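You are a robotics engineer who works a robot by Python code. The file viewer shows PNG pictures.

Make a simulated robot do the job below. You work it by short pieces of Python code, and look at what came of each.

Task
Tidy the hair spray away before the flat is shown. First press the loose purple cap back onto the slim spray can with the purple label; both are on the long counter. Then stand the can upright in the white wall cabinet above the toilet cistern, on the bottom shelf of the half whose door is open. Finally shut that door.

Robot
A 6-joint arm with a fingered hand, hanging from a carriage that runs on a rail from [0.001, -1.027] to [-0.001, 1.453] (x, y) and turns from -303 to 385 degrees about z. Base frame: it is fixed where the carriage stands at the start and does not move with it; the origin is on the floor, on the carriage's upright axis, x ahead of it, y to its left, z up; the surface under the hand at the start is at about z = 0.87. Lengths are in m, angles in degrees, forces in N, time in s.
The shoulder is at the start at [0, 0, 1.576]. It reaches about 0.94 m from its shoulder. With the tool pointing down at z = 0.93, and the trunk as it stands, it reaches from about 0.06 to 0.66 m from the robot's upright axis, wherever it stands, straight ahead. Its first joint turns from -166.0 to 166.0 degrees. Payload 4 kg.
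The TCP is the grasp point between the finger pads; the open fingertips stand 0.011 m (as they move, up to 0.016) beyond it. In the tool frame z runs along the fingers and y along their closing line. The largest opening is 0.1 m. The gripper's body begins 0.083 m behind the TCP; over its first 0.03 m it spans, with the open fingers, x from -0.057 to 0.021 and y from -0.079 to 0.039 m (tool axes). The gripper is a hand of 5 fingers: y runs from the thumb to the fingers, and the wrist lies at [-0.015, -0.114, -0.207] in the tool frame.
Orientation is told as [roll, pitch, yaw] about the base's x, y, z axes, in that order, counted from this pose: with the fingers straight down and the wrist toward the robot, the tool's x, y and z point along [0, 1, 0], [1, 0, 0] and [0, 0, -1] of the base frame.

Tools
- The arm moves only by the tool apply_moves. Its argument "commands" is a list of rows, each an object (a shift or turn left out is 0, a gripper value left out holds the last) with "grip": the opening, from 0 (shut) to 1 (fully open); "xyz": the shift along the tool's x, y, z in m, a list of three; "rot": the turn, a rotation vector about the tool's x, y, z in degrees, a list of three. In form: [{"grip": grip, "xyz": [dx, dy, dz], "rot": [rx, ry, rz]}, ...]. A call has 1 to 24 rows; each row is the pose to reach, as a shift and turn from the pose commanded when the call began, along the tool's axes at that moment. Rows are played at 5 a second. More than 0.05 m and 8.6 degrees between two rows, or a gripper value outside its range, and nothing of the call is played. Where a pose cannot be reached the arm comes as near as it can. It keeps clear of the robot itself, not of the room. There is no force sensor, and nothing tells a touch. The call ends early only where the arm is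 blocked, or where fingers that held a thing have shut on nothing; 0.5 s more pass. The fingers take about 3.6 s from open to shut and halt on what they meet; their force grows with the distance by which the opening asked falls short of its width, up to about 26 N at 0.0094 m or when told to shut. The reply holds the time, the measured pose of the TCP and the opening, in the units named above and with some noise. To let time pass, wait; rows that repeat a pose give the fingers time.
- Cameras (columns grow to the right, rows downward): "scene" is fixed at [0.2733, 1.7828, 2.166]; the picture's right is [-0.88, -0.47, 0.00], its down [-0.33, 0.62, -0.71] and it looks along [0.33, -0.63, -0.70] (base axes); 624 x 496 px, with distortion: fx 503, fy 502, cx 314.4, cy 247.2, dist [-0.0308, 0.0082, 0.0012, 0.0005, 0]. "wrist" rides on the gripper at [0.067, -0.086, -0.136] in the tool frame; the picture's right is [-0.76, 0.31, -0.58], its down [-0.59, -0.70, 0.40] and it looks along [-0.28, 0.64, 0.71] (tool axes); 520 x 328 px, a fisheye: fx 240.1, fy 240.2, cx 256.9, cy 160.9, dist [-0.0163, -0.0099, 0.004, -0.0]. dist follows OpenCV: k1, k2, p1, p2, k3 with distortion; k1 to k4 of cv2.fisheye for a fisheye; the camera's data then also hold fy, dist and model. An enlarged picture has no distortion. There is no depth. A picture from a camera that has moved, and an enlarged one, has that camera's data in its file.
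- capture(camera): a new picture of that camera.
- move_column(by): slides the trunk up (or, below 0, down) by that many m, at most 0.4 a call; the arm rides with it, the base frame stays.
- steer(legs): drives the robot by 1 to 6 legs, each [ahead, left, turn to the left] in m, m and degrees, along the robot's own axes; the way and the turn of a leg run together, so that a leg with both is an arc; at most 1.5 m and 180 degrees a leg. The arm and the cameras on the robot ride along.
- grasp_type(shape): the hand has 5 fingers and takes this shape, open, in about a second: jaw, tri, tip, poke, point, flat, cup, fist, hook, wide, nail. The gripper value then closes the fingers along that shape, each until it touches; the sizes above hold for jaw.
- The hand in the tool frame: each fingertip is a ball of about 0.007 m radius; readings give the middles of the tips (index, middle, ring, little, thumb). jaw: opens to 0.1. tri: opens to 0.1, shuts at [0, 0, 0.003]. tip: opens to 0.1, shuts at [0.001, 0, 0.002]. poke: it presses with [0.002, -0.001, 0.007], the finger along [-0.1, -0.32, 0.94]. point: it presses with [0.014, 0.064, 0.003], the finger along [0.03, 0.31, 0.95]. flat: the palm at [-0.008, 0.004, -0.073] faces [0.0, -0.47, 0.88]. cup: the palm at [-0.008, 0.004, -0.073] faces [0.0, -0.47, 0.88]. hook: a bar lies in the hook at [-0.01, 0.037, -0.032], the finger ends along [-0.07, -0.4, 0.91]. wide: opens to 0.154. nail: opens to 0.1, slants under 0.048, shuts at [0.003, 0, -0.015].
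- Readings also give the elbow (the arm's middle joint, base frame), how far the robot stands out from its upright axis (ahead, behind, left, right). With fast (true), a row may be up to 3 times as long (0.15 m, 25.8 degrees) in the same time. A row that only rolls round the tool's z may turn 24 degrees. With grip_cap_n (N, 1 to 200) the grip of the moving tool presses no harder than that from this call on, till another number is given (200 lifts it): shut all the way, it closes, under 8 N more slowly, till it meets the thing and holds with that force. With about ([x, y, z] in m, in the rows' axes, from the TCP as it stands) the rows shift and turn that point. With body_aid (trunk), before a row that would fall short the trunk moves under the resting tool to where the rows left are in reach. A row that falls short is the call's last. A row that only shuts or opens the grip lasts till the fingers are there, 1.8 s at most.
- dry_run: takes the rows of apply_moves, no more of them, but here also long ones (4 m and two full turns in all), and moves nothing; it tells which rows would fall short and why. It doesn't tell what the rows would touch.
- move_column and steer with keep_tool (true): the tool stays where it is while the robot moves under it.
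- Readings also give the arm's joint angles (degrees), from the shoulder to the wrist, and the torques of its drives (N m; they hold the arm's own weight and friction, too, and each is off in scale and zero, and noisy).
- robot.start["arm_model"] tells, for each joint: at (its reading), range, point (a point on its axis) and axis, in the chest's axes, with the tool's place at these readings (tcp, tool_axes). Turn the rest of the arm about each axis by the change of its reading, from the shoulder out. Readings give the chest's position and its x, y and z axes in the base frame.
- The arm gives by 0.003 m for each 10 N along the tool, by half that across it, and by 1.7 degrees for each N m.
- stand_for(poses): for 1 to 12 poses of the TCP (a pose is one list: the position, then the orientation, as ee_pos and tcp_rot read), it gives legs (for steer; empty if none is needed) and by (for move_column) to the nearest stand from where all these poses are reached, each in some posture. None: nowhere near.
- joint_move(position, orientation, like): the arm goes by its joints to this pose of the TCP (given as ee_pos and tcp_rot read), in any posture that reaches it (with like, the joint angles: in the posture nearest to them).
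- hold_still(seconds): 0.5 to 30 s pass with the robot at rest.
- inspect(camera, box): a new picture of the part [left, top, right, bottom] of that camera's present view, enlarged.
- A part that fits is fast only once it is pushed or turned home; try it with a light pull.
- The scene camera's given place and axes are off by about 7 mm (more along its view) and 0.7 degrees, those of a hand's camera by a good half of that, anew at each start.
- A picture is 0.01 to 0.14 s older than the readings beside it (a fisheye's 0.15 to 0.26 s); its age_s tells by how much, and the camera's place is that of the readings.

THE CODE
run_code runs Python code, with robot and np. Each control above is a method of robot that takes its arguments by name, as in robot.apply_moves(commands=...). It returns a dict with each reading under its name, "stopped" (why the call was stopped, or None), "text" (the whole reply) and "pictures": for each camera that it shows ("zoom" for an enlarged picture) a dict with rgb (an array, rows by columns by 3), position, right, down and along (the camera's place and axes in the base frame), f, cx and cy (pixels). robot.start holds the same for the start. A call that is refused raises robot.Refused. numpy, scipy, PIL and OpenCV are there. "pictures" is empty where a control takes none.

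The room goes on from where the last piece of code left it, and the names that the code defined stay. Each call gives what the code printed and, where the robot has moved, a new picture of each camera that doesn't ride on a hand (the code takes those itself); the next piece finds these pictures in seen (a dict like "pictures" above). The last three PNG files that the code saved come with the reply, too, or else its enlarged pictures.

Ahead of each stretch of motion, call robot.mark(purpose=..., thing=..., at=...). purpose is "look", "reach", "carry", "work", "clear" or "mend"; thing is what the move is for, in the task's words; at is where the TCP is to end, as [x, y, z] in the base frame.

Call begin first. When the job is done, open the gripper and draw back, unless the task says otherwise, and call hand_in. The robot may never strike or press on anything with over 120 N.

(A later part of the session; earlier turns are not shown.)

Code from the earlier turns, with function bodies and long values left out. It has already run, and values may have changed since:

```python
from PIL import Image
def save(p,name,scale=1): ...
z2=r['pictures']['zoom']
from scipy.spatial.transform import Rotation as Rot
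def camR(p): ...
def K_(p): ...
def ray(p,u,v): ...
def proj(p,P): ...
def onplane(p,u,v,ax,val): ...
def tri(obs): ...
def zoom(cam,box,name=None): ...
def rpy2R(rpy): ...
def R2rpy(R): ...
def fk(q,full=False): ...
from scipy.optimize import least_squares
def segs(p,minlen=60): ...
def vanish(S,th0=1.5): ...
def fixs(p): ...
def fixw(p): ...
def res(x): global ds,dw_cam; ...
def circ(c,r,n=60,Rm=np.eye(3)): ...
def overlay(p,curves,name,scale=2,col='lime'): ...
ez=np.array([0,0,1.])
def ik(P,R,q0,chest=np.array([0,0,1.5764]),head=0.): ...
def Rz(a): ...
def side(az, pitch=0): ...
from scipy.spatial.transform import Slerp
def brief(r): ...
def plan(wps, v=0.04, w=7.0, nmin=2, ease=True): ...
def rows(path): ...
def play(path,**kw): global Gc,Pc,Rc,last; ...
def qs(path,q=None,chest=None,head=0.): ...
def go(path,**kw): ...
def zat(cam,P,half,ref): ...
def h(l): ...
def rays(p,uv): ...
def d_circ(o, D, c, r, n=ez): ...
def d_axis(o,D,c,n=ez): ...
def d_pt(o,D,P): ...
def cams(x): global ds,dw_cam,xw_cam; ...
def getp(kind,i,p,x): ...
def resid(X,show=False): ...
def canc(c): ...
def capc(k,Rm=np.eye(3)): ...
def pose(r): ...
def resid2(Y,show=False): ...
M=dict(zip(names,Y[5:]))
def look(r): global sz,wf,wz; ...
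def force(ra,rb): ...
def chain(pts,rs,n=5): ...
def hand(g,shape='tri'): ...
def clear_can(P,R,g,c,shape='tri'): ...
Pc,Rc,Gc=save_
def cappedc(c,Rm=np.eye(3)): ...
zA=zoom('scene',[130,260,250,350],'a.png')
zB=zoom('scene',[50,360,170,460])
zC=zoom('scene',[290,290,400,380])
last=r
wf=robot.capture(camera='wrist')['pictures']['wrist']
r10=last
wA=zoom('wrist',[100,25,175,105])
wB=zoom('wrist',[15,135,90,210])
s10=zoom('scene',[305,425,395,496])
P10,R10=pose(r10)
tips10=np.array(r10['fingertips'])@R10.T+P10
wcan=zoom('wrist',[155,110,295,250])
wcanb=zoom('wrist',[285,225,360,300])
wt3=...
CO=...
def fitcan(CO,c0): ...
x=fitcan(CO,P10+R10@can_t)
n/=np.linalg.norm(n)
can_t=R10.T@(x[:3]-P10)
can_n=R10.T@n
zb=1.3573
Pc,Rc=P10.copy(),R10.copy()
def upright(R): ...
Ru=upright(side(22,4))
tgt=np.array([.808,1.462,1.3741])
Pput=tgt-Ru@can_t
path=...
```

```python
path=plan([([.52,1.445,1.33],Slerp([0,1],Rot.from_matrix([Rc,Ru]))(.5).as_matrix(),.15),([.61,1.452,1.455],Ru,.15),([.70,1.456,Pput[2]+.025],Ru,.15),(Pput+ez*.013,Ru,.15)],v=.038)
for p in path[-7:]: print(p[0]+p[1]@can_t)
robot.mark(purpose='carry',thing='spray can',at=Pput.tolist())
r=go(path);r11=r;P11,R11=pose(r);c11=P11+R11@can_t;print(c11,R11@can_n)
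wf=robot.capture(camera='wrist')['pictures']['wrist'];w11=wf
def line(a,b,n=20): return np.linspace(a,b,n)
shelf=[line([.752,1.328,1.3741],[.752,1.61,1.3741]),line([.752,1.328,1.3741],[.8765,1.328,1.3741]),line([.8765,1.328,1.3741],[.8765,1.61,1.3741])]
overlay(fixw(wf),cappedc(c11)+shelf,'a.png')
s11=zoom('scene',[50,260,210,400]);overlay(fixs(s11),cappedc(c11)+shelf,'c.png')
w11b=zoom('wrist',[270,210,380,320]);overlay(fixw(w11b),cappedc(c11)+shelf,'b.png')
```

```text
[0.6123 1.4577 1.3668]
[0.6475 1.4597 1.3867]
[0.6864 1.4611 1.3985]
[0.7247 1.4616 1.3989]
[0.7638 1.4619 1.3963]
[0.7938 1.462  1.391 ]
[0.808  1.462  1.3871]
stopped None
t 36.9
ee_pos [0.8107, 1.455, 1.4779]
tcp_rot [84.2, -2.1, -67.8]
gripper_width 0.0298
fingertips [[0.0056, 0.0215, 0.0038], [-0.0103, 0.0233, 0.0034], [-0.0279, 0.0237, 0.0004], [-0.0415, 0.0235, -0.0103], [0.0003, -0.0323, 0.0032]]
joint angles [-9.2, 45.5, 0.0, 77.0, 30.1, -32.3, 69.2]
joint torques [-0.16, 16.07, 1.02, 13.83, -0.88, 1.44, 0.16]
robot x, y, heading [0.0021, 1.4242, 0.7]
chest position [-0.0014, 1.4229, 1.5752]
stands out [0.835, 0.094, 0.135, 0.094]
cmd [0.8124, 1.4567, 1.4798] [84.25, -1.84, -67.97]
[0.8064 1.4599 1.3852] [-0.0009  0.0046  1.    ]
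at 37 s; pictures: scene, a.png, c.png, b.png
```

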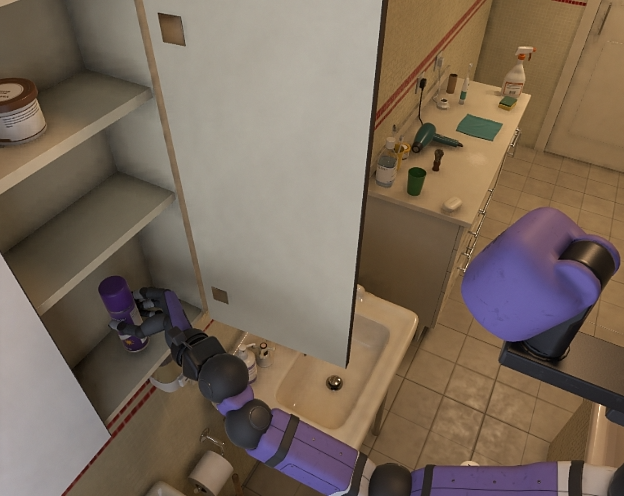

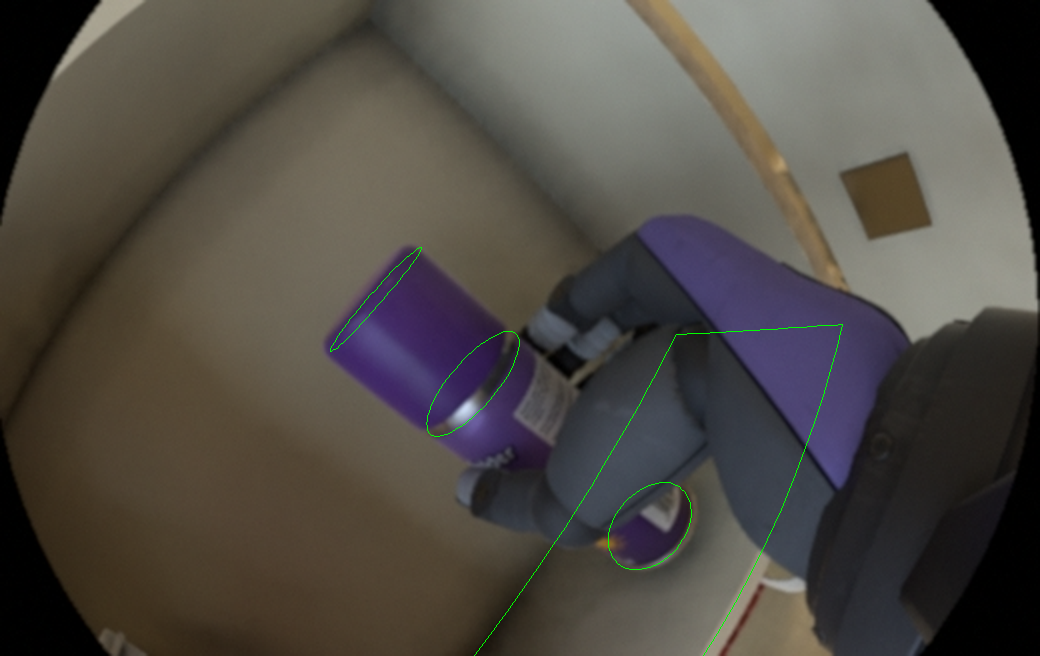

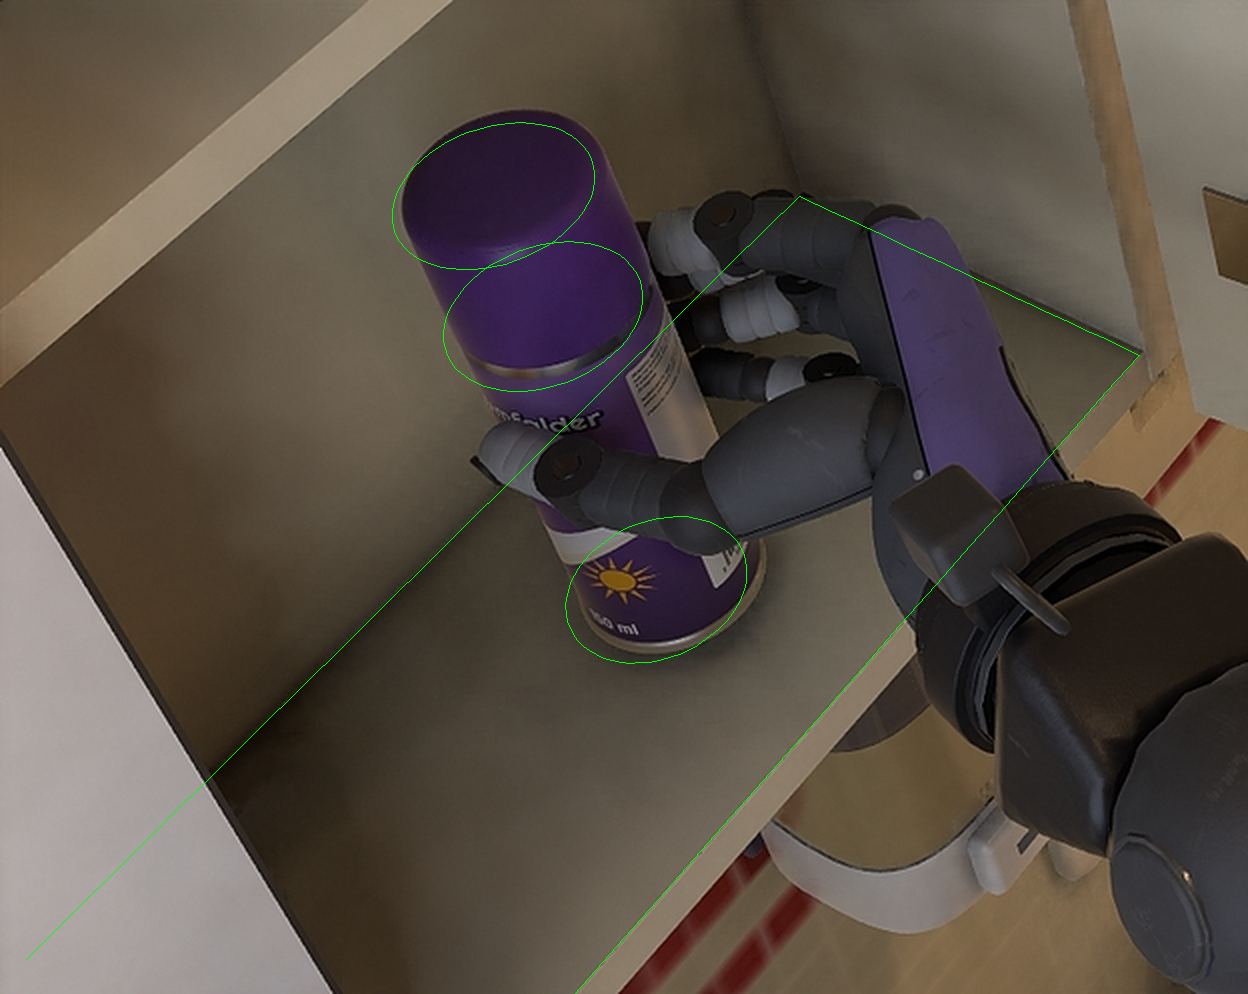

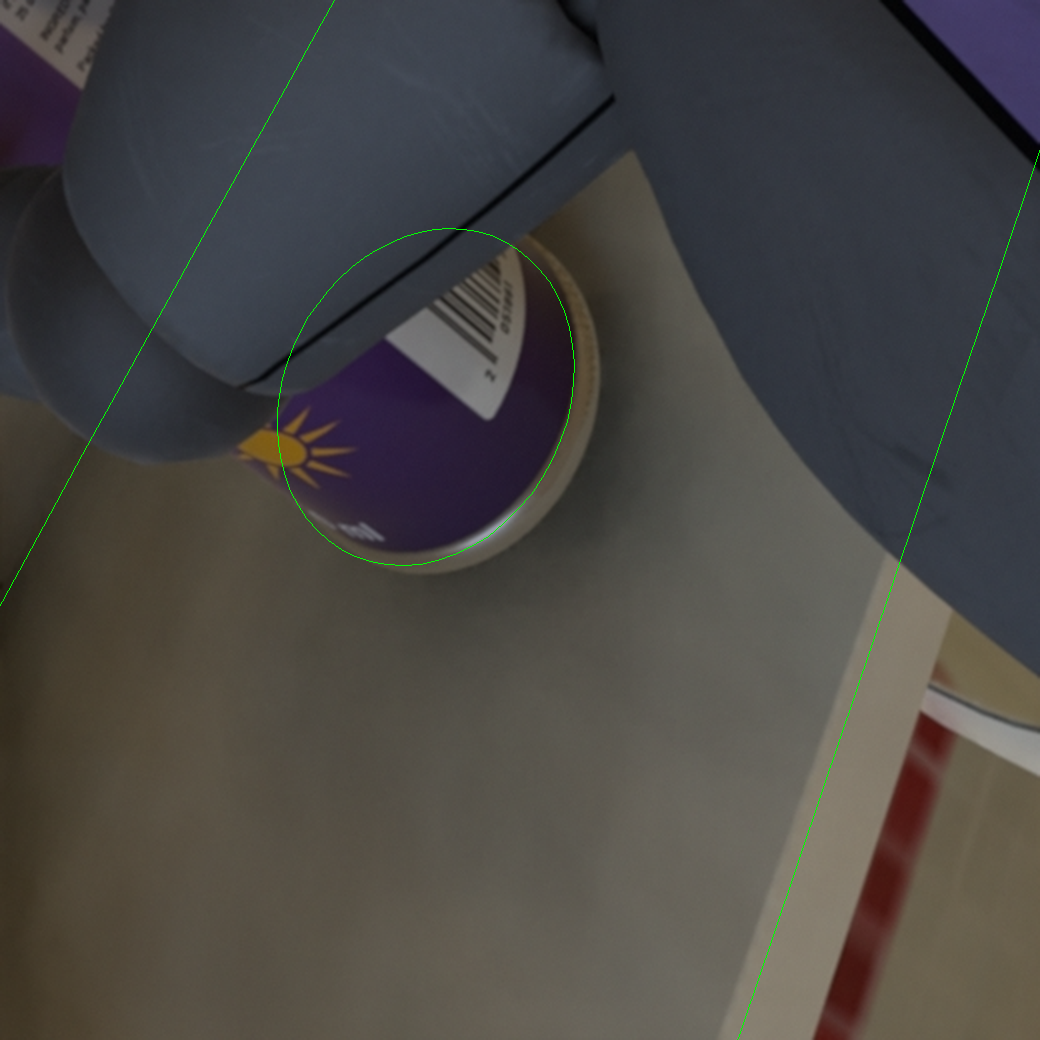

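```python
wpl=zoom('wrist',[405,60,480,135])
robot.mark(purpose='carry',thing='spray can',at=Pput.tolist())
B=Pc.copy()
r=go([(B-ez*d,Ru,.15) for d in (.004,.008,.011,.013)]);r12=r;P12,R12=pose(r);c12=P12+R12@can_t;print(c12,R12@can_n,force(r11,r12))
s12=zoom('scene',[50,260,210,400]);overlay(fixs(s12),cappedc(c12)+shelf,'c.png')
w12b=zoom('wrist',[270,210,380,320]);save(w12b,'b.png',2)
```

```text
stopped None
t 38.0
ee_pos [0.8124, 1.4569, 1.4668]
tcp_rot [84.3, -2.1, -67.8]
gripper_width 0.0298
fingertips [[0.0056, 0.0227, 0.0042], [-0.0103, 0.0233, 0.0034], [-0.0279, 0.0237, 0.0004], [-0.0415, 0.0235, -0.0103], [0.0006, -0.0322, 0.0023]]
joint angles [-9.3, 44.6, 0.0, 76.1, 29.6, -30.7, 70.3]
joint torques [-0.36, 13.44, 0.84, 12.32, -0.8, 0.34, -0.05]
robot x, y, heading [0.0021, 1.4242, 0.7]
chest position [-0.0011, 1.4229, 1.5753]
stands out [0.836, 0.094, 0.136, 0.094]
cmd [0.8124, 1.4567, 1.4668] [84.25, -1.84, -67.97]
[0.8082 1.4618 1.3741] [-0.0026  0.0039  1.    ] [-0.6832  0.28   -3.2324]
at 38 s; pictures: scene, c.png, b.png
```

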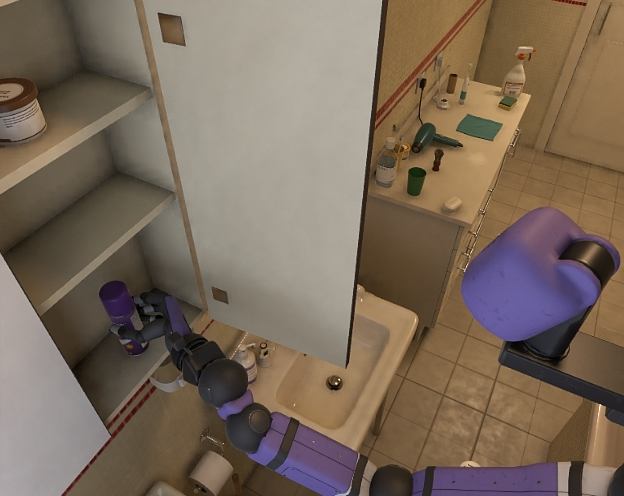

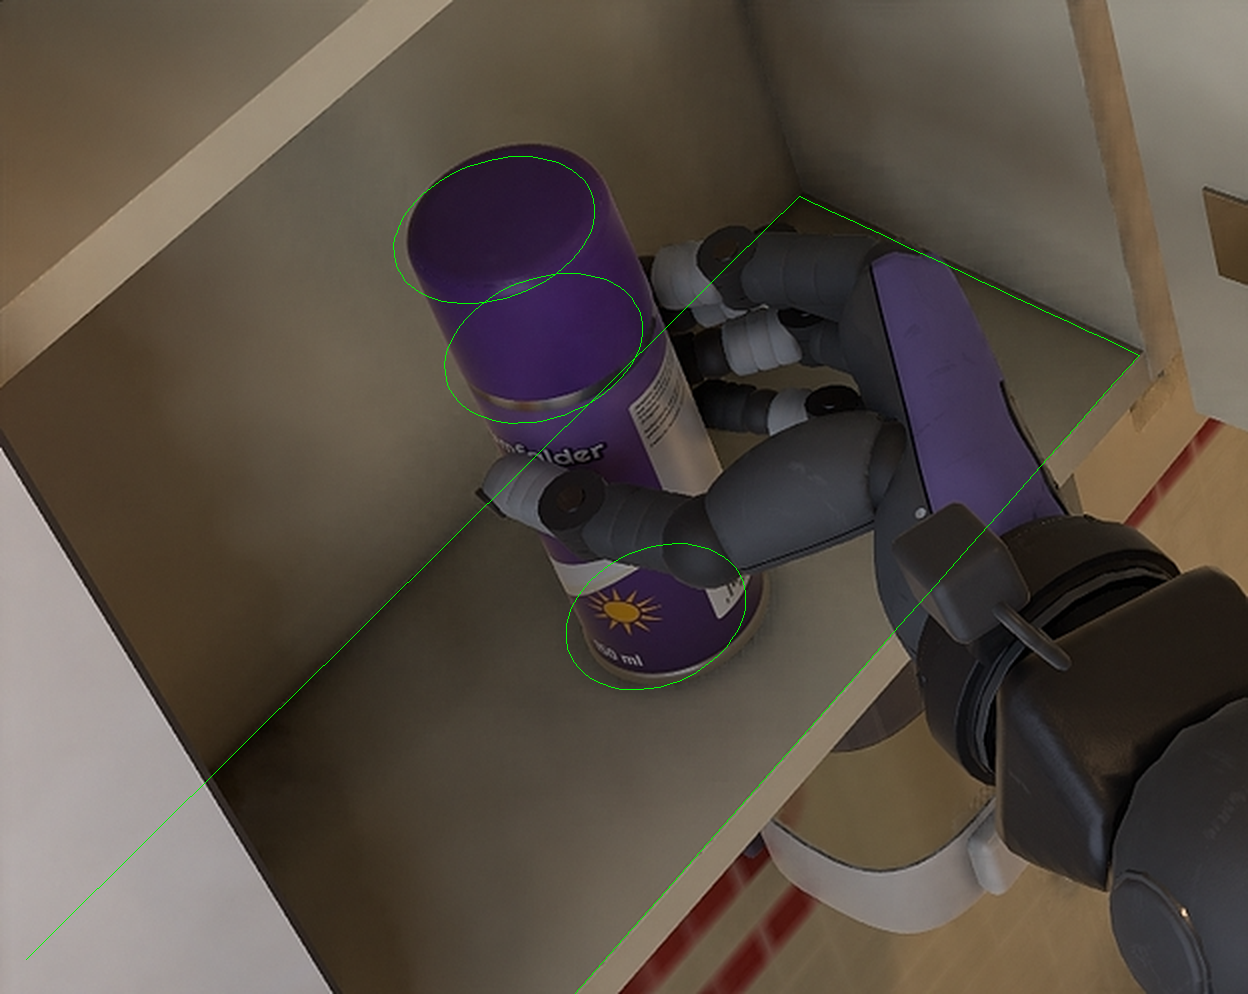

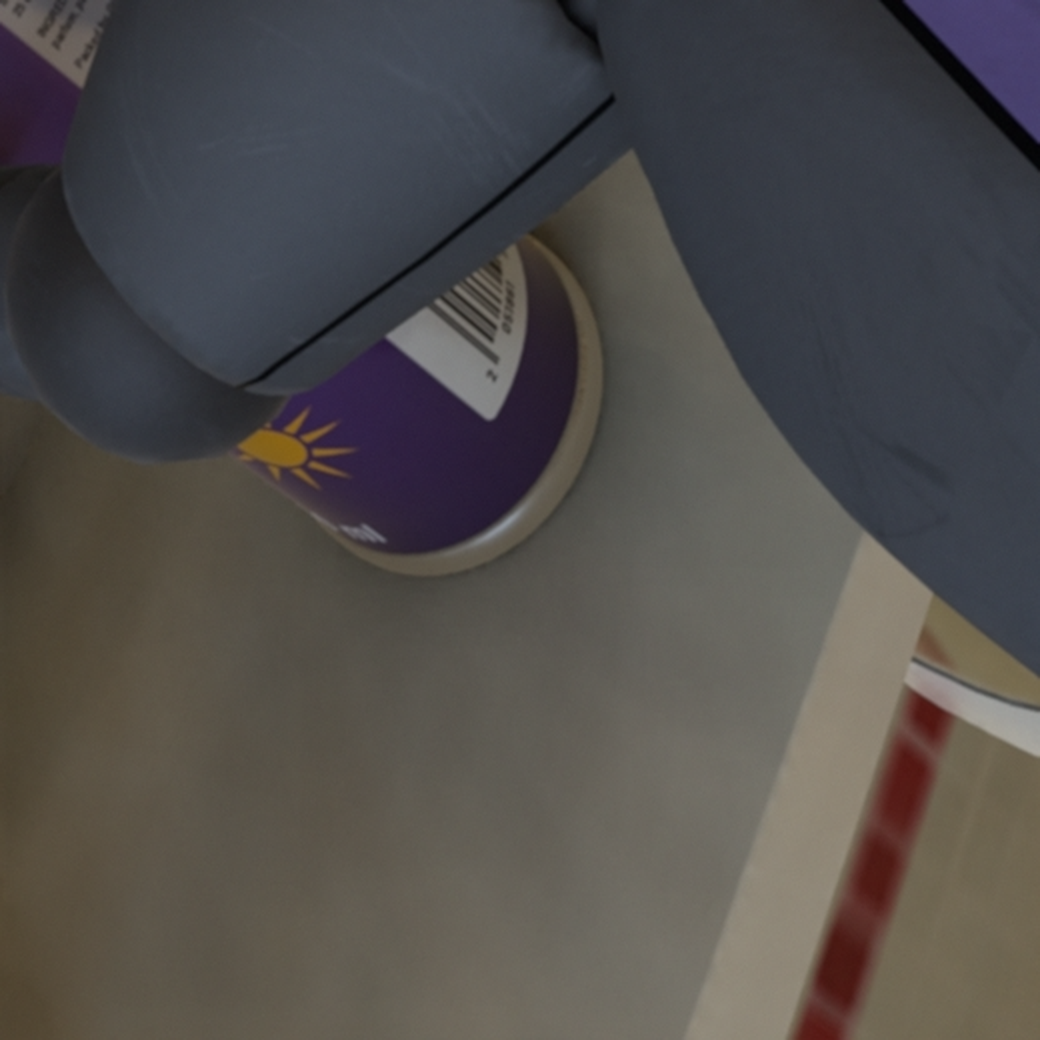

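```python
Hh=np.array([.737,1.3135,0])
def doorframe(th):
    t=np.radians(th);return np.array([-np.sin(t),np.cos(t),0]),np.array([-np.cos(t),-np.sin(t),0])  # along the door, outward normal
def boxd(L,lo,hi):
    d=np.maximum(np.array(lo)-L,L-np.array(hi));return np.linalg.norm(np.maximum(d,0),axis=1)+np.minimum(d.max(1),0)
def door_d(Q,r,th):
    a,n=doorframe(th);L=np.c_[(Q-Hh)@a,(Q-Hh)@n,Q[:,2]];return (boxd(L,[0,-.015,1.357],[.292,.004,2.2])-r).min()
def check(path,th=95,q=None):
    q=last['joint angles'] if q is None else q;ch=np.array(last['chest position'])
    for i,(P,R,g) in enumerate(path):
        t=th if np.isscalar(th) else th[i]
        q,e,p=ik(P,R,q,ch,.7);H=hand(g,'jaw');Q=H[:,:3]@R.T+P
        A=np.array(chain([p[1],p[3],p[4],p[5],p[6]],[.07,.065,.055,.05,.045],8))
        print(P.round(3),q.round(0),round(e,1),'door %.3f arm %.3f can %.3f shelf %.3f'%(door_d(Q,H[:,3],t),door_d(A[:,:3],A[:,3],t),clear_can(P,R,g,c12,'jaw')[0],(boxd(Q,[.752,1.31,1.357],[.88,1.9,1.374])-H[:,3]).min()))
    return q
Gs_=Gc;Gc=.85
Pw=Pc-np.array([np.cos(np.radians(18)),np.sin(np.radians(18)),0])*.065+ez*.003
Rd=side(44,0)
wp=[(Pw,Ru,.85),([.62,1.42,1.40],side(25,3),.62),([.475,1.35,1.285],side(28,0),.35),([.445,1.262,1.29],side(34,0),.22),([.48,1.235,1.415],Rd,.14)]
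pathw=plan(wp,v=.038);Gc=Gs_
qd=check(pathw);print(len(pathw),robot.dry_run(commands=rows(pathw))['text'])
```

```text
[0.801 1.452 1.468] [ -9.  43.   0.  80.  30. -33.  69.] 0.0 door 0.057 arm 0.097 can 0.012 shelf 0.045
[0.775 1.443 1.47 ] [ -9.  40.   0.  87.  31. -36.  67.] 0.0 door 0.043 arm 0.090 can 0.024 shelf 0.047
[0.743 1.435 1.469] [ -8.  35.   0.  95.  32. -40.  65.] 0.0 door 0.032 arm 0.085 can 0.051 shelf 0.049
[0.711 1.431 1.46 ] [ -8.  30.   0. 103.  32. -42.  65.] 0.0 door 0.031 arm 0.081 can 0.073 shelf 0.055
[0.68  1.428 1.442] [ -8.  24.   0. 109.  30. -42.  67.] 0.0 door 0.032 arm 0.079 can 0.098 shelf 0.062
[0.649 1.425 1.421] [ -7.  18.   0. 114.  28. -41.  69.] 0.0 door 0.032 arm 0.076 can 0.125 shelf 0.082
[0.62 1.42 1.4 ] [ -6.  12.   0. 118.  25. -40.  73.] 0.0 door 0.031 arm 0.072 can 0.152 shelf 0.105
[0.591 1.413 1.378] [ -4.   6.   0. 121.  21. -37.  76.] 0.0 door 0.028 arm 0.067 can 0.181 shelf 0.133
[0.562 1.404 1.352] [ -2.  -1.   0. 123.  16. -33.  80.] 0.0 door 0.024 arm 0.067 can 0.211 shelf 0.164
[0.534 1.392 1.325] [  2.  -7.   0. 124.  10. -27.  85.] 0.0 door 0.024 arm 0.079 can 0.242 shelf 0.196
[0.508 1.378 1.303] [  8. -12.   0. 124.   3. -22.  88.] 0.0 door 0.033 arm 0.098 can 0.271 shelf 0.228
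[0.486 1.362 1.288] [ 15. -16.   0. 124.  -5. -18.  91.] 0.0 door 0.045 arm 0.115 can 0.297 shelf 0.253
[0.47  1.342 1.285] [ 25. -17.   0. 124. -17. -17.  95.] 0.0 door 0.048 arm 0.124 can 0.320 shelf 0.270
[0.455 1.303 1.286] [ 41. -15.   0. 123. -36. -15. 101.] 0.0 door 0.052 arm 0.134 can 0.349 shelf 0.286
[0.446 1.268 1.289] [ 53. -10.   0. 121. -50. -14. 106.] 0.0 door 0.060 arm 0.145 can 0.373 shelf 0.299
[0.446 1.254 1.297] [ 57.  -6.   0. 119. -57. -13. 109.] 0.0 door 0.053 arm 0.146 can 0.380 shelf 0.299
[0.451 1.244 1.323] [ 59.  -1.   0. 120. -62. -14. 115.] 0.0 door 0.034 arm 0.138 can 0.380 shelf 0.292
[0.461 1.238 1.362] [ 59.   6.   0. 121. -67. -16. 123.] 0.0 door 0.024 arm 0.128 can 0.375 shelf 0.281
[0.473 1.235 1.397] [ 58.  12.   0. 122. -70. -18. 130.] 0.0 door 0.028 arm 0.121 can 0.366 shelf 0.270
[0.48  1.235 1.415] [ 57.  15.   0. 122. -71. -19. 133.] 0.0 door 0.030 arm 0.117 can 0.360 shelf 0.265
20 every row is in reach
fingertips at the last pose, as now bent (base frame): [[0.498, 1.222, 1.421], [0.498, 1.222, 1.404], [0.496, 1.219, 1.387], [0.488, 1.212, 1.373], [0.46, 1.261, 1.416]]
at 38 s; pictures: scene
```

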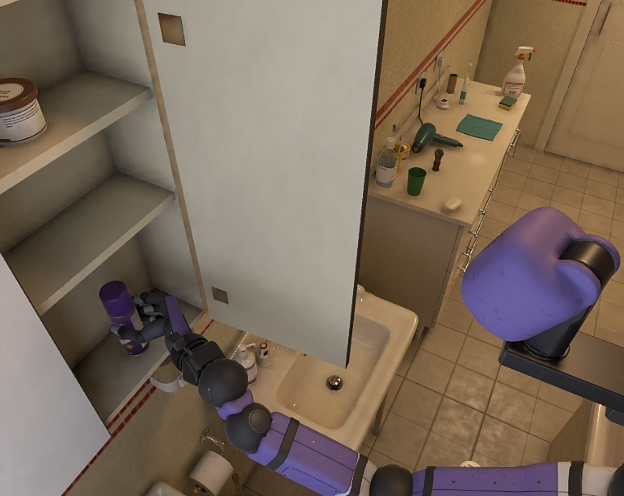

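```python
robot.mark(purpose='clear',thing='spray can',at=Pw.tolist())
first=[(Pc.copy(),Rc.copy(),.85)]
Gs_=Gc;Gc=.85;pw=plan([(Pw,Ru,.85)],v=.025);Gc=Gs_
r=go(first+pw)
s13=zoom('scene',[50,260,210,400]);overlay(fixs(s13),cappedc(c12)+shelf,'c.png')
wp=[([.62,1.428,1.40],side(25,3),.58),([.475,1.355,1.285],side(28,0),.33),([.445,1.262,1.29],side(34,0),.2),([.482,1.237,1.415],Rd,.14)]
pathw=plan(wp,v=.038);check(pathw)
robot.mark(purpose='reach',thing='cabinet door',at=[.482,1.237,1.415])
r=go(pathw);r14=r
wf=robot.capture(camera='wrist')['pictures']['wrist'];w14=wf
def doorc(th):
    a,n=doorframe(th);o=Hh+n*.004+ez*1.357;e=o+a*.292
    return [line(o,e),line(e,e+ez*.3),line(o,o+ez*.3),line(e-n*.019,e-n*.019+ez*.3)]
overlay(fixw(wf),doorc(95),'a.png')
s14=zoom('scene',[70,265,190,375]);overlay(fixs(s14),cappedc(c12+[-.002,-.005,0]),'b.png')
```

```text
stopped None
t 40.5
ee_pos [0.7504, 1.4384, 1.4688]
tcp_rot [84.2, -2.1, -67.8]
gripper_width 0.0862
fingertips [[0.0074, 0.049, 0.0019], [-0.0109, 0.049, 0.0035], [-0.0278, 0.05, -0.0002], [-0.0431, 0.0476, -0.0178], [0.0004, -0.0514, 0.0037]]
joint angles [-8.6, 36.3, 0.0, 93.5, 32.1, -38.7, 64.9]
joint torques [0.41, 13.01, 0.98, 12.58, -0.99, 1.12, 0.12]
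robot x, y, heading [0.0021, 1.4242, 0.7]
chest position [-0.0013, 1.423, 1.5753]
stands out [0.783, 0.094, 0.123, 0.094]
cmd [0.7506, 1.4366, 1.4698] [84.25, -1.84, -67.97]
[0.74  1.437 1.465] [ -9.  34.   0.  96.  32. -39.  65.] 0.0 door 0.034 arm 0.086 can 0.051 shelf 0.045
[0.716 1.436 1.454] [ -9.  30.   0. 101.  32. -40.  65.] 0.0 door 0.036 arm 0.086 can 0.066 shelf 0.047
[0.686 1.434 1.438] [ -9.  25.   0. 107.  31. -41.  66.] 0.0 door 0.038 arm 0.085 can 0.089 shelf 0.055
[0.657 1.432 1.422] [ -8.  19.   0. 112.  30. -40.  68.] 0.0 door 0.039 arm 0.083 can 0.115 shelf 0.075
[0.629 1.429 1.405] [ -8.  14.   0. 116.  27. -40.  71.] 0.0 door 0.040 arm 0.081 can 0.141 shelf 0.098
[0.601 1.425 1.386] [ -7.   8.   0. 120.  25. -38.  73.] 0.0 door 0.039 arm 0.078 can 0.168 shelf 0.124
[0.573 1.417 1.362] [ -5.   2.   0. 122.  21. -34.  77.] 0.0 door 0.035 arm 0.075 can 0.197 shelf 0.153
[0.545 1.406 1.337] [ -2.  -5.   0. 124.  15. -30.  82.] 0.0 door 0.033 arm 0.080 can 0.227 shelf 0.183
[0.519 1.393 1.313] [  3. -10.   0. 124.   9. -25.  86.] 0.0 door 0.033 arm 0.094 can 0.256 shelf 0.214
[0.497 1.377 1.294] [  9. -15.   0. 124.   2. -20.  89.] 0.0 door 0.042 arm 0.109 can 0.282 shelf 0.241
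[0.478 1.359 1.285] [ 17. -17.   0. 124.  -7. -17.  92.] 0.0 door 0.048 arm 0.122 can 0.305 shelf 0.262
[0.464 1.333 1.285] [ 30. -17.   0. 125. -22. -16.  97.] 0.0 door 0.048 arm 0.127 can 0.328 shelf 0.276
[0.452 1.293 1.287] [ 45. -14.   0. 123. -41. -15. 102.] 0.0 door 0.054 arm 0.137 can 0.356 shelf 0.290
[0.445 1.264 1.29 ] [ 54.  -9.   0. 120. -52. -13. 106.] 0.0 door 0.059 arm 0.146 can 0.376 shelf 0.300
[0.446 1.253 1.3  ] [ 57.  -5.   0. 119. -58. -13. 110.] 0.0 door 0.051 arm 0.145 can 0.380 shelf 0.299
[0.452 1.245 1.326] [ 58.  -0.   0. 120. -63. -14. 116.] 0.0 door 0.031 arm 0.136 can 0.379 shelf 0.290
[0.463 1.239 1.364] [ 58.   6.   0. 121. -67. -17. 124.] 0.0 door 0.023 arm 0.125 can 0.372 shelf 0.278
[0.475 1.237 1.398] [ 57.  12.   0. 122. -70. -18. 130.] 0.0 door 0.026 arm 0.118 can 0.363 shelf 0.268
[0.482 1.237 1.415] [ 57.  15.   0. 122. -71. -19. 133.] 0.0 door 0.028 arm 0.114 can 0.358 shelf 0.263
stopped None
t 44.8
ee_pos [0.4817, 1.2379, 1.4155]
tcp_rot [90.0, 0.0, -46.2]
gripper_width 0.0168
fingertips [[0.0061, 0.0137, 0.0029], [-0.0114, 0.014, 0.0034], [-0.0266, 0.0155, 0.0005], [-0.0417, 0.0163, -0.0102], [0.0, -0.0139, 0.0014]]
joint angles [56.7, 14.4, 0.0, 122.2, -70.6, -19.4, 133.2]
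joint torques [0.82, 7.29, 1.02, 11.29, 2.02, 0.73, 0.01]
robot x, y, heading [0.0021, 1.4242, 0.7]
chest position [-0.0013, 1.423, 1.5752]
stands out [0.502, 0.098, 0.098, 0.339]
cmd [0.482, 1.237, 1.415] [90.0, 0.0, -46.0]
at 45 s; pictures: scene, c.png, a.png, b.png
```

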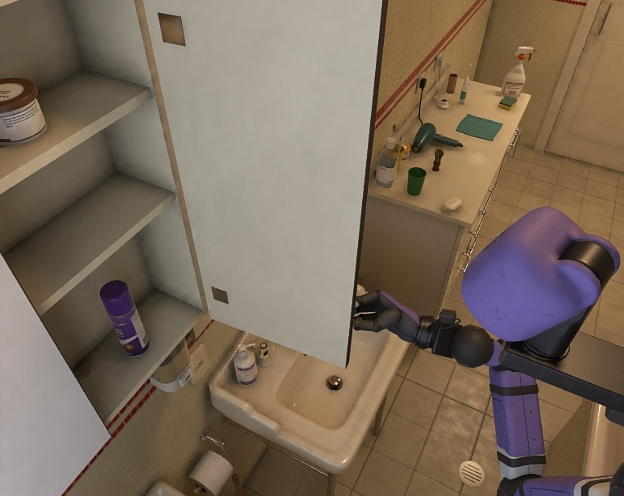

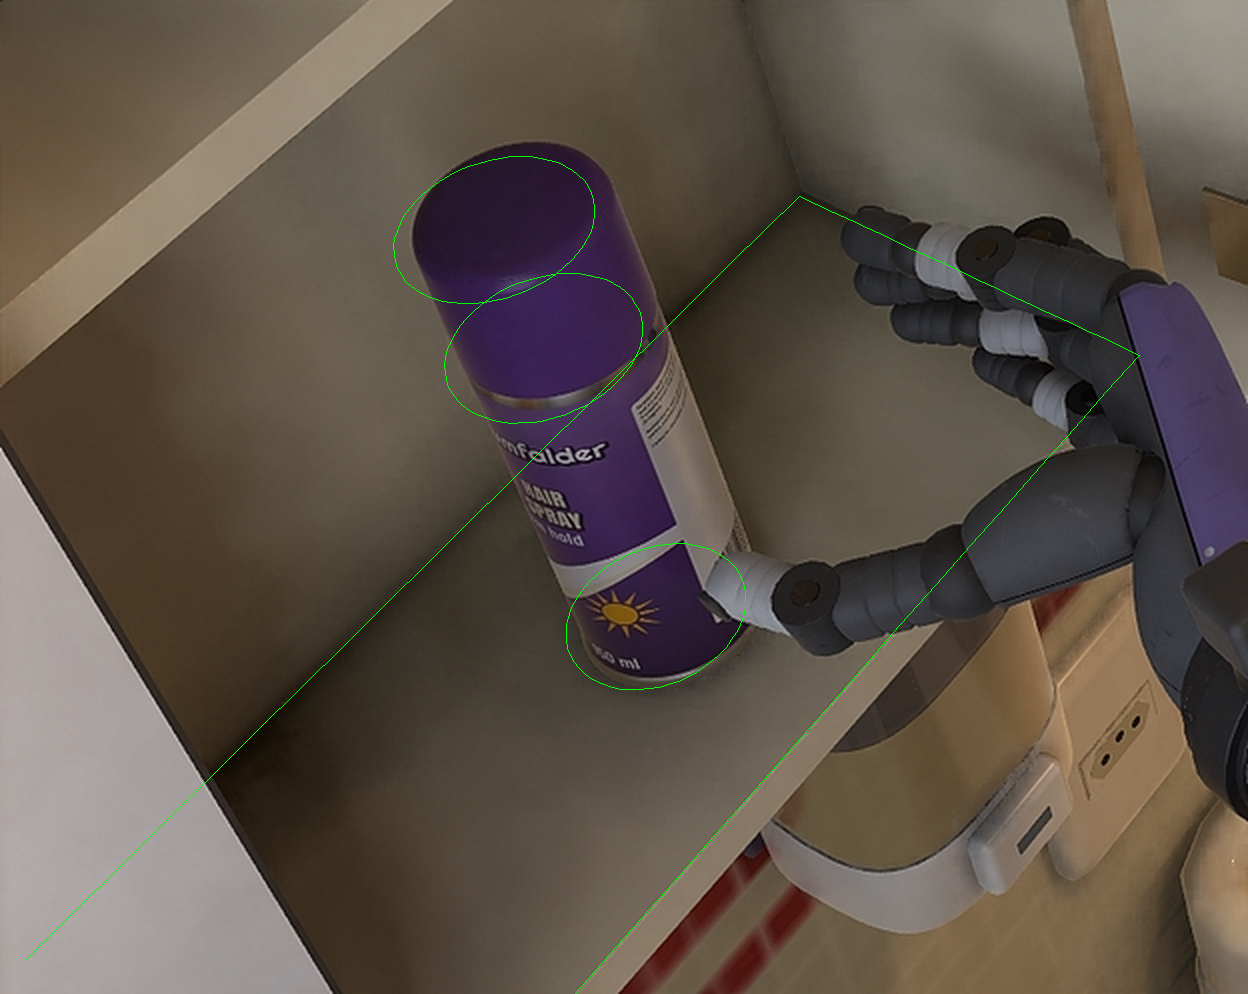

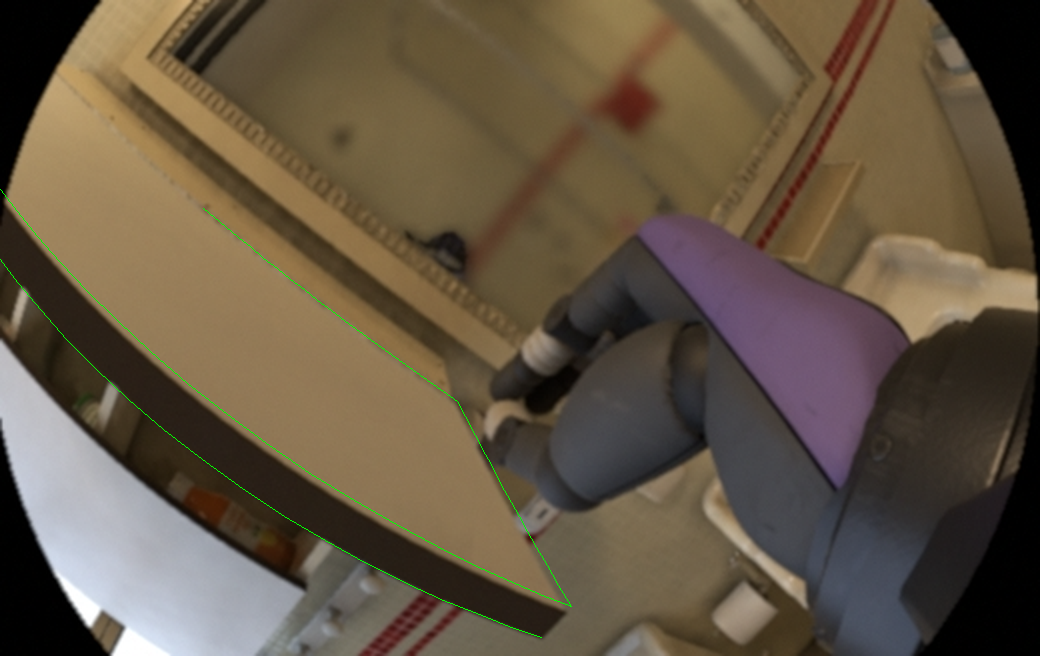

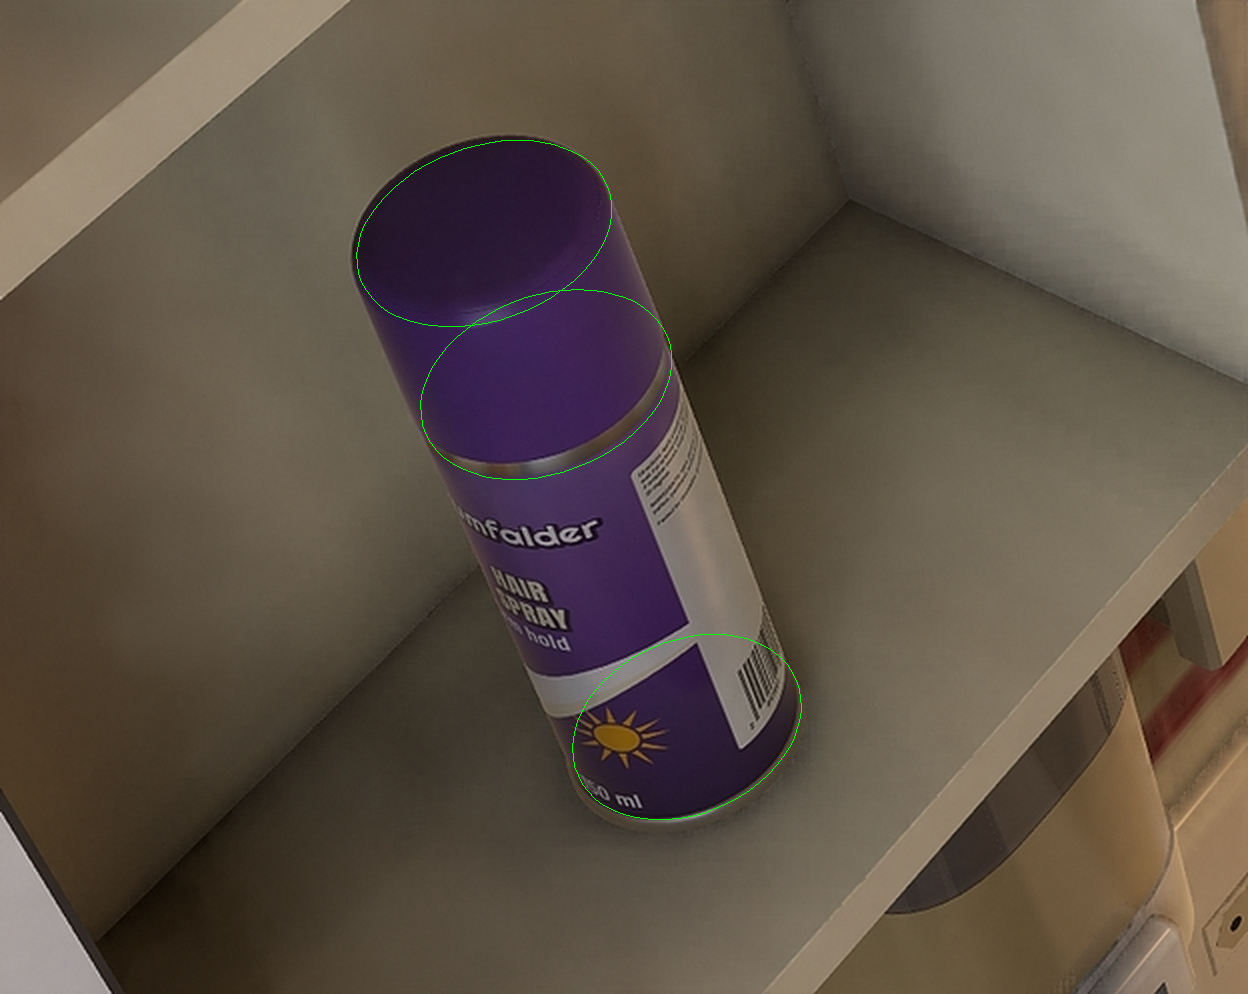

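```python
from scipy.optimize import brentq
def pushpose(th,rho=.247):
    az=np.interp(th,[0,70,95],[22,44,44]);R=side(az,0);a,n=doorframe(th);H=hand(.14,'jaw')
    base=Hh+a*rho+ez*1.42
    d=brentq(lambda d:door_d(H[:,:3]@R.T+base+n*d,H[:,3],th),0,.1)
    return base+n*d,R,.14
ths=[97.5,94,89.5,84]+list(np.linspace(78,13,11))+[8,4.5,2.2,1.0]
pathd=[pushpose(t) for t in ths];check(pathd,ths)
robot.mark(purpose='work',thing='cabinet door',at=pushpose(0)[0].tolist())
r=go(pathd);r15=r
wf=robot.capture(camera='wrist')['pictures']['wrist'];w15=wf
overlay(fixw(wf),doorc(0),'a.png')
s15=zoom('scene',[50,360,170,460]);overlay(fixs(s15),doorc(0)[:1],'b.png')
```

```text
[0.496 1.254 1.42 ] [ 53.  15.   0. 123. -68. -22. 133.] 0.0 door -0.000 arm 0.087 can 0.337 shelf 0.246
[0.492 1.27  1.42 ] [ 52.  13.   0. 125. -67. -23. 133.] 0.0 door 0.000 arm 0.088 can 0.330 shelf 0.245
[0.49  1.291 1.42 ] [ 50.  11.   0. 128. -66. -25. 134.] 0.0 door -0.000 arm 0.091 can 0.322 shelf 0.245
[0.489 1.315 1.42 ] [ 47.   8.   0. 131. -64. -27. 133.] 0.0 door -0.000 arm 0.095 can 0.311 shelf 0.245
[0.491 1.342 1.42 ] [ 42.   6.   0. 134. -60. -30. 131.] 0.0 door 0.000 arm 0.099 can 0.298 shelf 0.243
[0.496 1.371 1.42 ] [ 36.   4.   0. 135. -54. -34. 128.] 0.0 door -0.000 arm 0.103 can 0.283 shelf 0.238
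[0.504 1.399 1.42 ] [ 27.   1.   0. 136. -43. -38. 120.] 0.0 door 0.000 arm 0.106 can 0.268 shelf 0.230
[0.516 1.425 1.42 ] [ 16.  -0.   0. 136. -26. -42. 108.] 0.0 door 0.000 arm 0.109 can 0.251 shelf 0.218
[0.531 1.45  1.42 ] [  5.   0.   0. 134.  -8. -44.  95.] 0.0 door -0.000 arm 0.112 can 0.234 shelf 0.204
[0.548 1.474 1.42 ] [ -5.   2.   0. 131.   9. -43.  84.] 0.0 door 0.000 arm 0.115 can 0.216 shelf 0.187
[0.568 1.495 1.42 ] [-13.   6.   0. 127.  22. -41.  75.] 0.0 door -0.000 arm 0.117 can 0.198 shelf 0.168
[0.59  1.513 1.42 ] [-18.  10.   0. 123.  30. -39.  70.] 0.0 door 0.000 arm 0.121 can 0.179 shelf 0.147
[0.613 1.528 1.42 ] [-21.  14.   0. 117.  36. -36.  67.] 0.0 door -0.000 arm 0.126 can 0.161 shelf 0.125
[0.637 1.54  1.42 ] [-23.  19.   0. 111.  39. -33.  66.] 0.0 door -0.000 arm 0.130 can 0.143 shelf 0.102
[0.662 1.55  1.42 ] [-24.  23.   0. 105.  42. -30.  66.] 0.0 door -0.000 arm 0.134 can 0.125 shelf 0.078
[0.682 1.555 1.42 ] [-24.  26.   0.  99.  43. -27.  67.] 0.0 door 0.000 arm 0.137 can 0.111 shelf 0.059
[0.696 1.558 1.42 ] [-25.  29.   0.  95.  44. -26.  67.] 0.0 door -0.000 arm 0.138 can 0.101 shelf 0.045
[0.706 1.559 1.42 ] [-25.  30.   0.  92.  44. -24.  68.] 0.0 door -0.000 arm 0.139 can 0.094 shelf 0.036
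[0.711 1.56  1.42 ] [-25.  31.   0.  91.  45. -24.  68.] 0.0 door 0.000 arm 0.140 can 0.091 shelf 0.032
stopped None
t 49.1
ee_pos [0.7089, 1.5612, 1.419]
tcp_rot [89.9, 0.0, -67.6]
gripper_width 0.013
fingertips [[0.0052, 0.0142, 0.0045], [-0.011, 0.0136, 0.0042], [-0.0266, 0.0155, 0.0005], [-0.0417, 0.0163, -0.0102], [0.0, -0.0142, 0.0027]]
joint angles [-24.6, 30.8, 0.0, 91.0, 44.6, -23.9, 68.2]
joint torques [0.25, 12.59, 1.01, 12.78, -1.12, 1.04, 0.09]
robot x, y, heading [0.0021, 1.4242, 0.7]
chest position [-0.0013, 1.423, 1.5752]
stands out [0.733, 0.097, 0.246, 0.094]
cmd [0.7109, 1.5601, 1.42] [90.0, 0.0, -67.69]
at 49 s; pictures: scene, a.png, b.png
```

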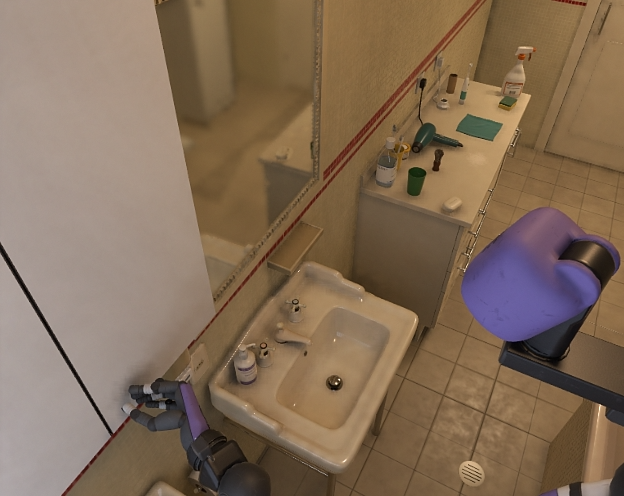

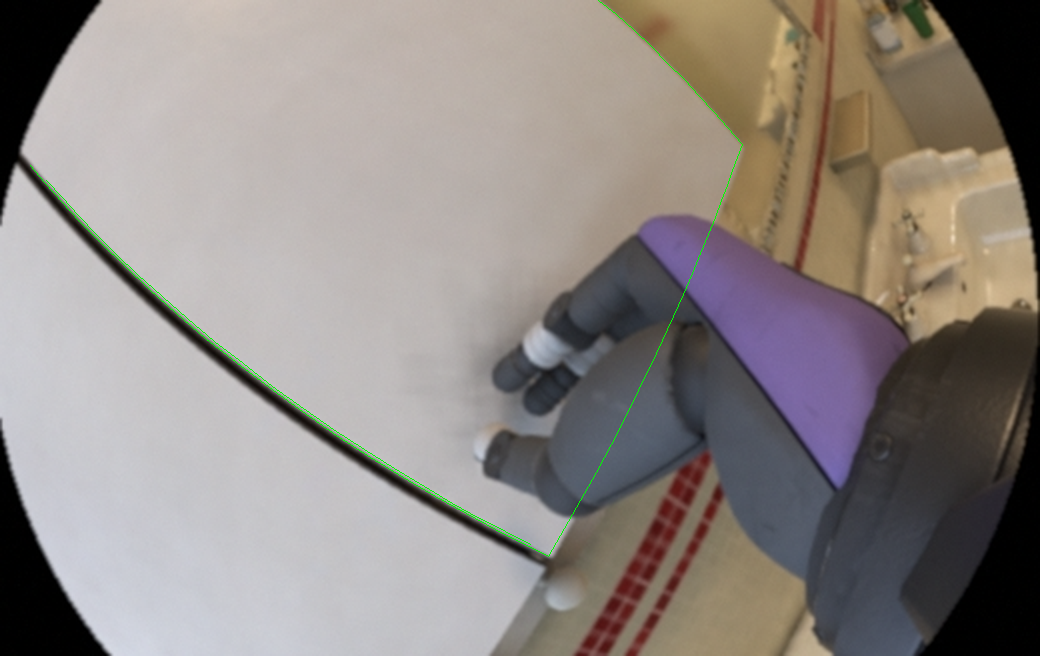

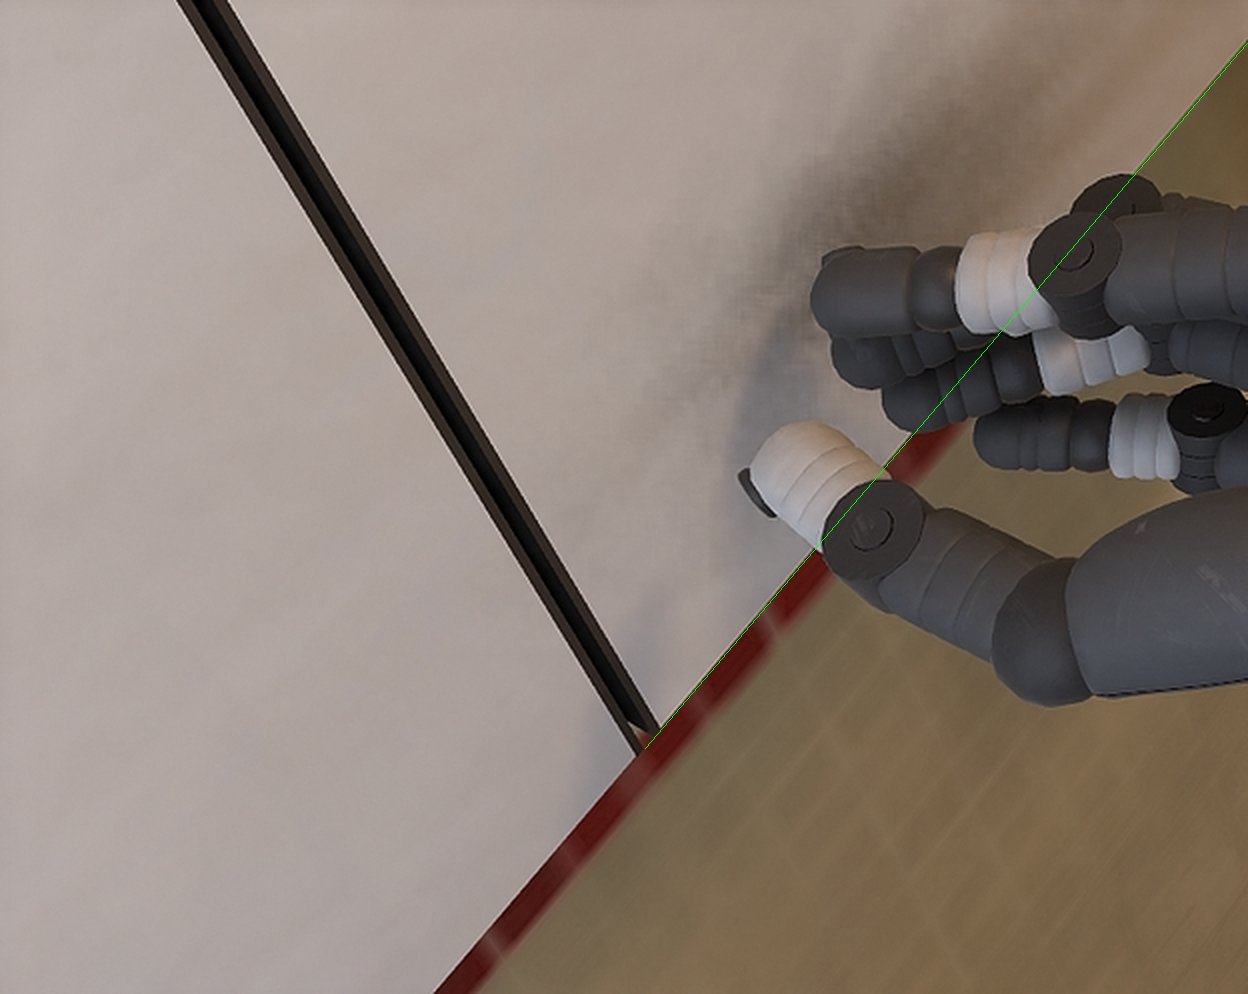

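```python
Pe=np.array([.59,1.52,1.40])
robot.mark(purpose='clear',thing='cabinet door',at=Pe.tolist())
r=go(plan([(Pc+[-.03,-.01,-.003],Rc,.25),(Pe,Rc,1.)],v=.016))
s16=zoom('scene',[50,360,170,460]);overlay(fixs(s16),doorc(0)[:1],'b.png')
print([onplane(fixs(s16),*uv,2,1.3573) for uv in h([(636,756),(661,728),(1246,39),(434,992)])])
s17=zoom('scene',[360,20,624,240])
Image.fromarray(np.hstack([z2['rgb'],s17['rgb']])).save('c.png')
```

```text
stopped None
t 51.5
ee_pos [0.5899, 1.5207, 1.3998]
tcp_rot [89.8, 0.0, -67.5]
gripper_width 0.0986
fingertips [[0.0061, 0.0562, 0.0005], [-0.0109, 0.0572, 0.0036], [-0.0286, 0.0583, 0.0001], [-0.043, 0.0538, -0.0209], [-0.0001, -0.0567, 0.0035]]
joint angles [-27.8, 12.7, 0.0, 117.0, 50.6, -28.0, 60.3]
joint torques [0.59, 7.04, 0.97, 12.27, -1.42, 0.96, 0.05]
robot x, y, heading [0.0021, 1.4242, 0.7]
chest position [-0.0013, 1.423, 1.5752]
stands out [0.626, 0.096, 0.217, 0.096]
cmd [0.59, 1.52, 1.4] [90.0, 0.0, -67.69]
[array([0.7333, 1.6073, 1.3573]), array([0.7331, 1.6016, 1.3573]), array([0.7336, 1.4472, 1.3573]), array([0.7334, 1.6527, 1.3573])]
at 51 s; pictures: scene, b.png, c.png
```

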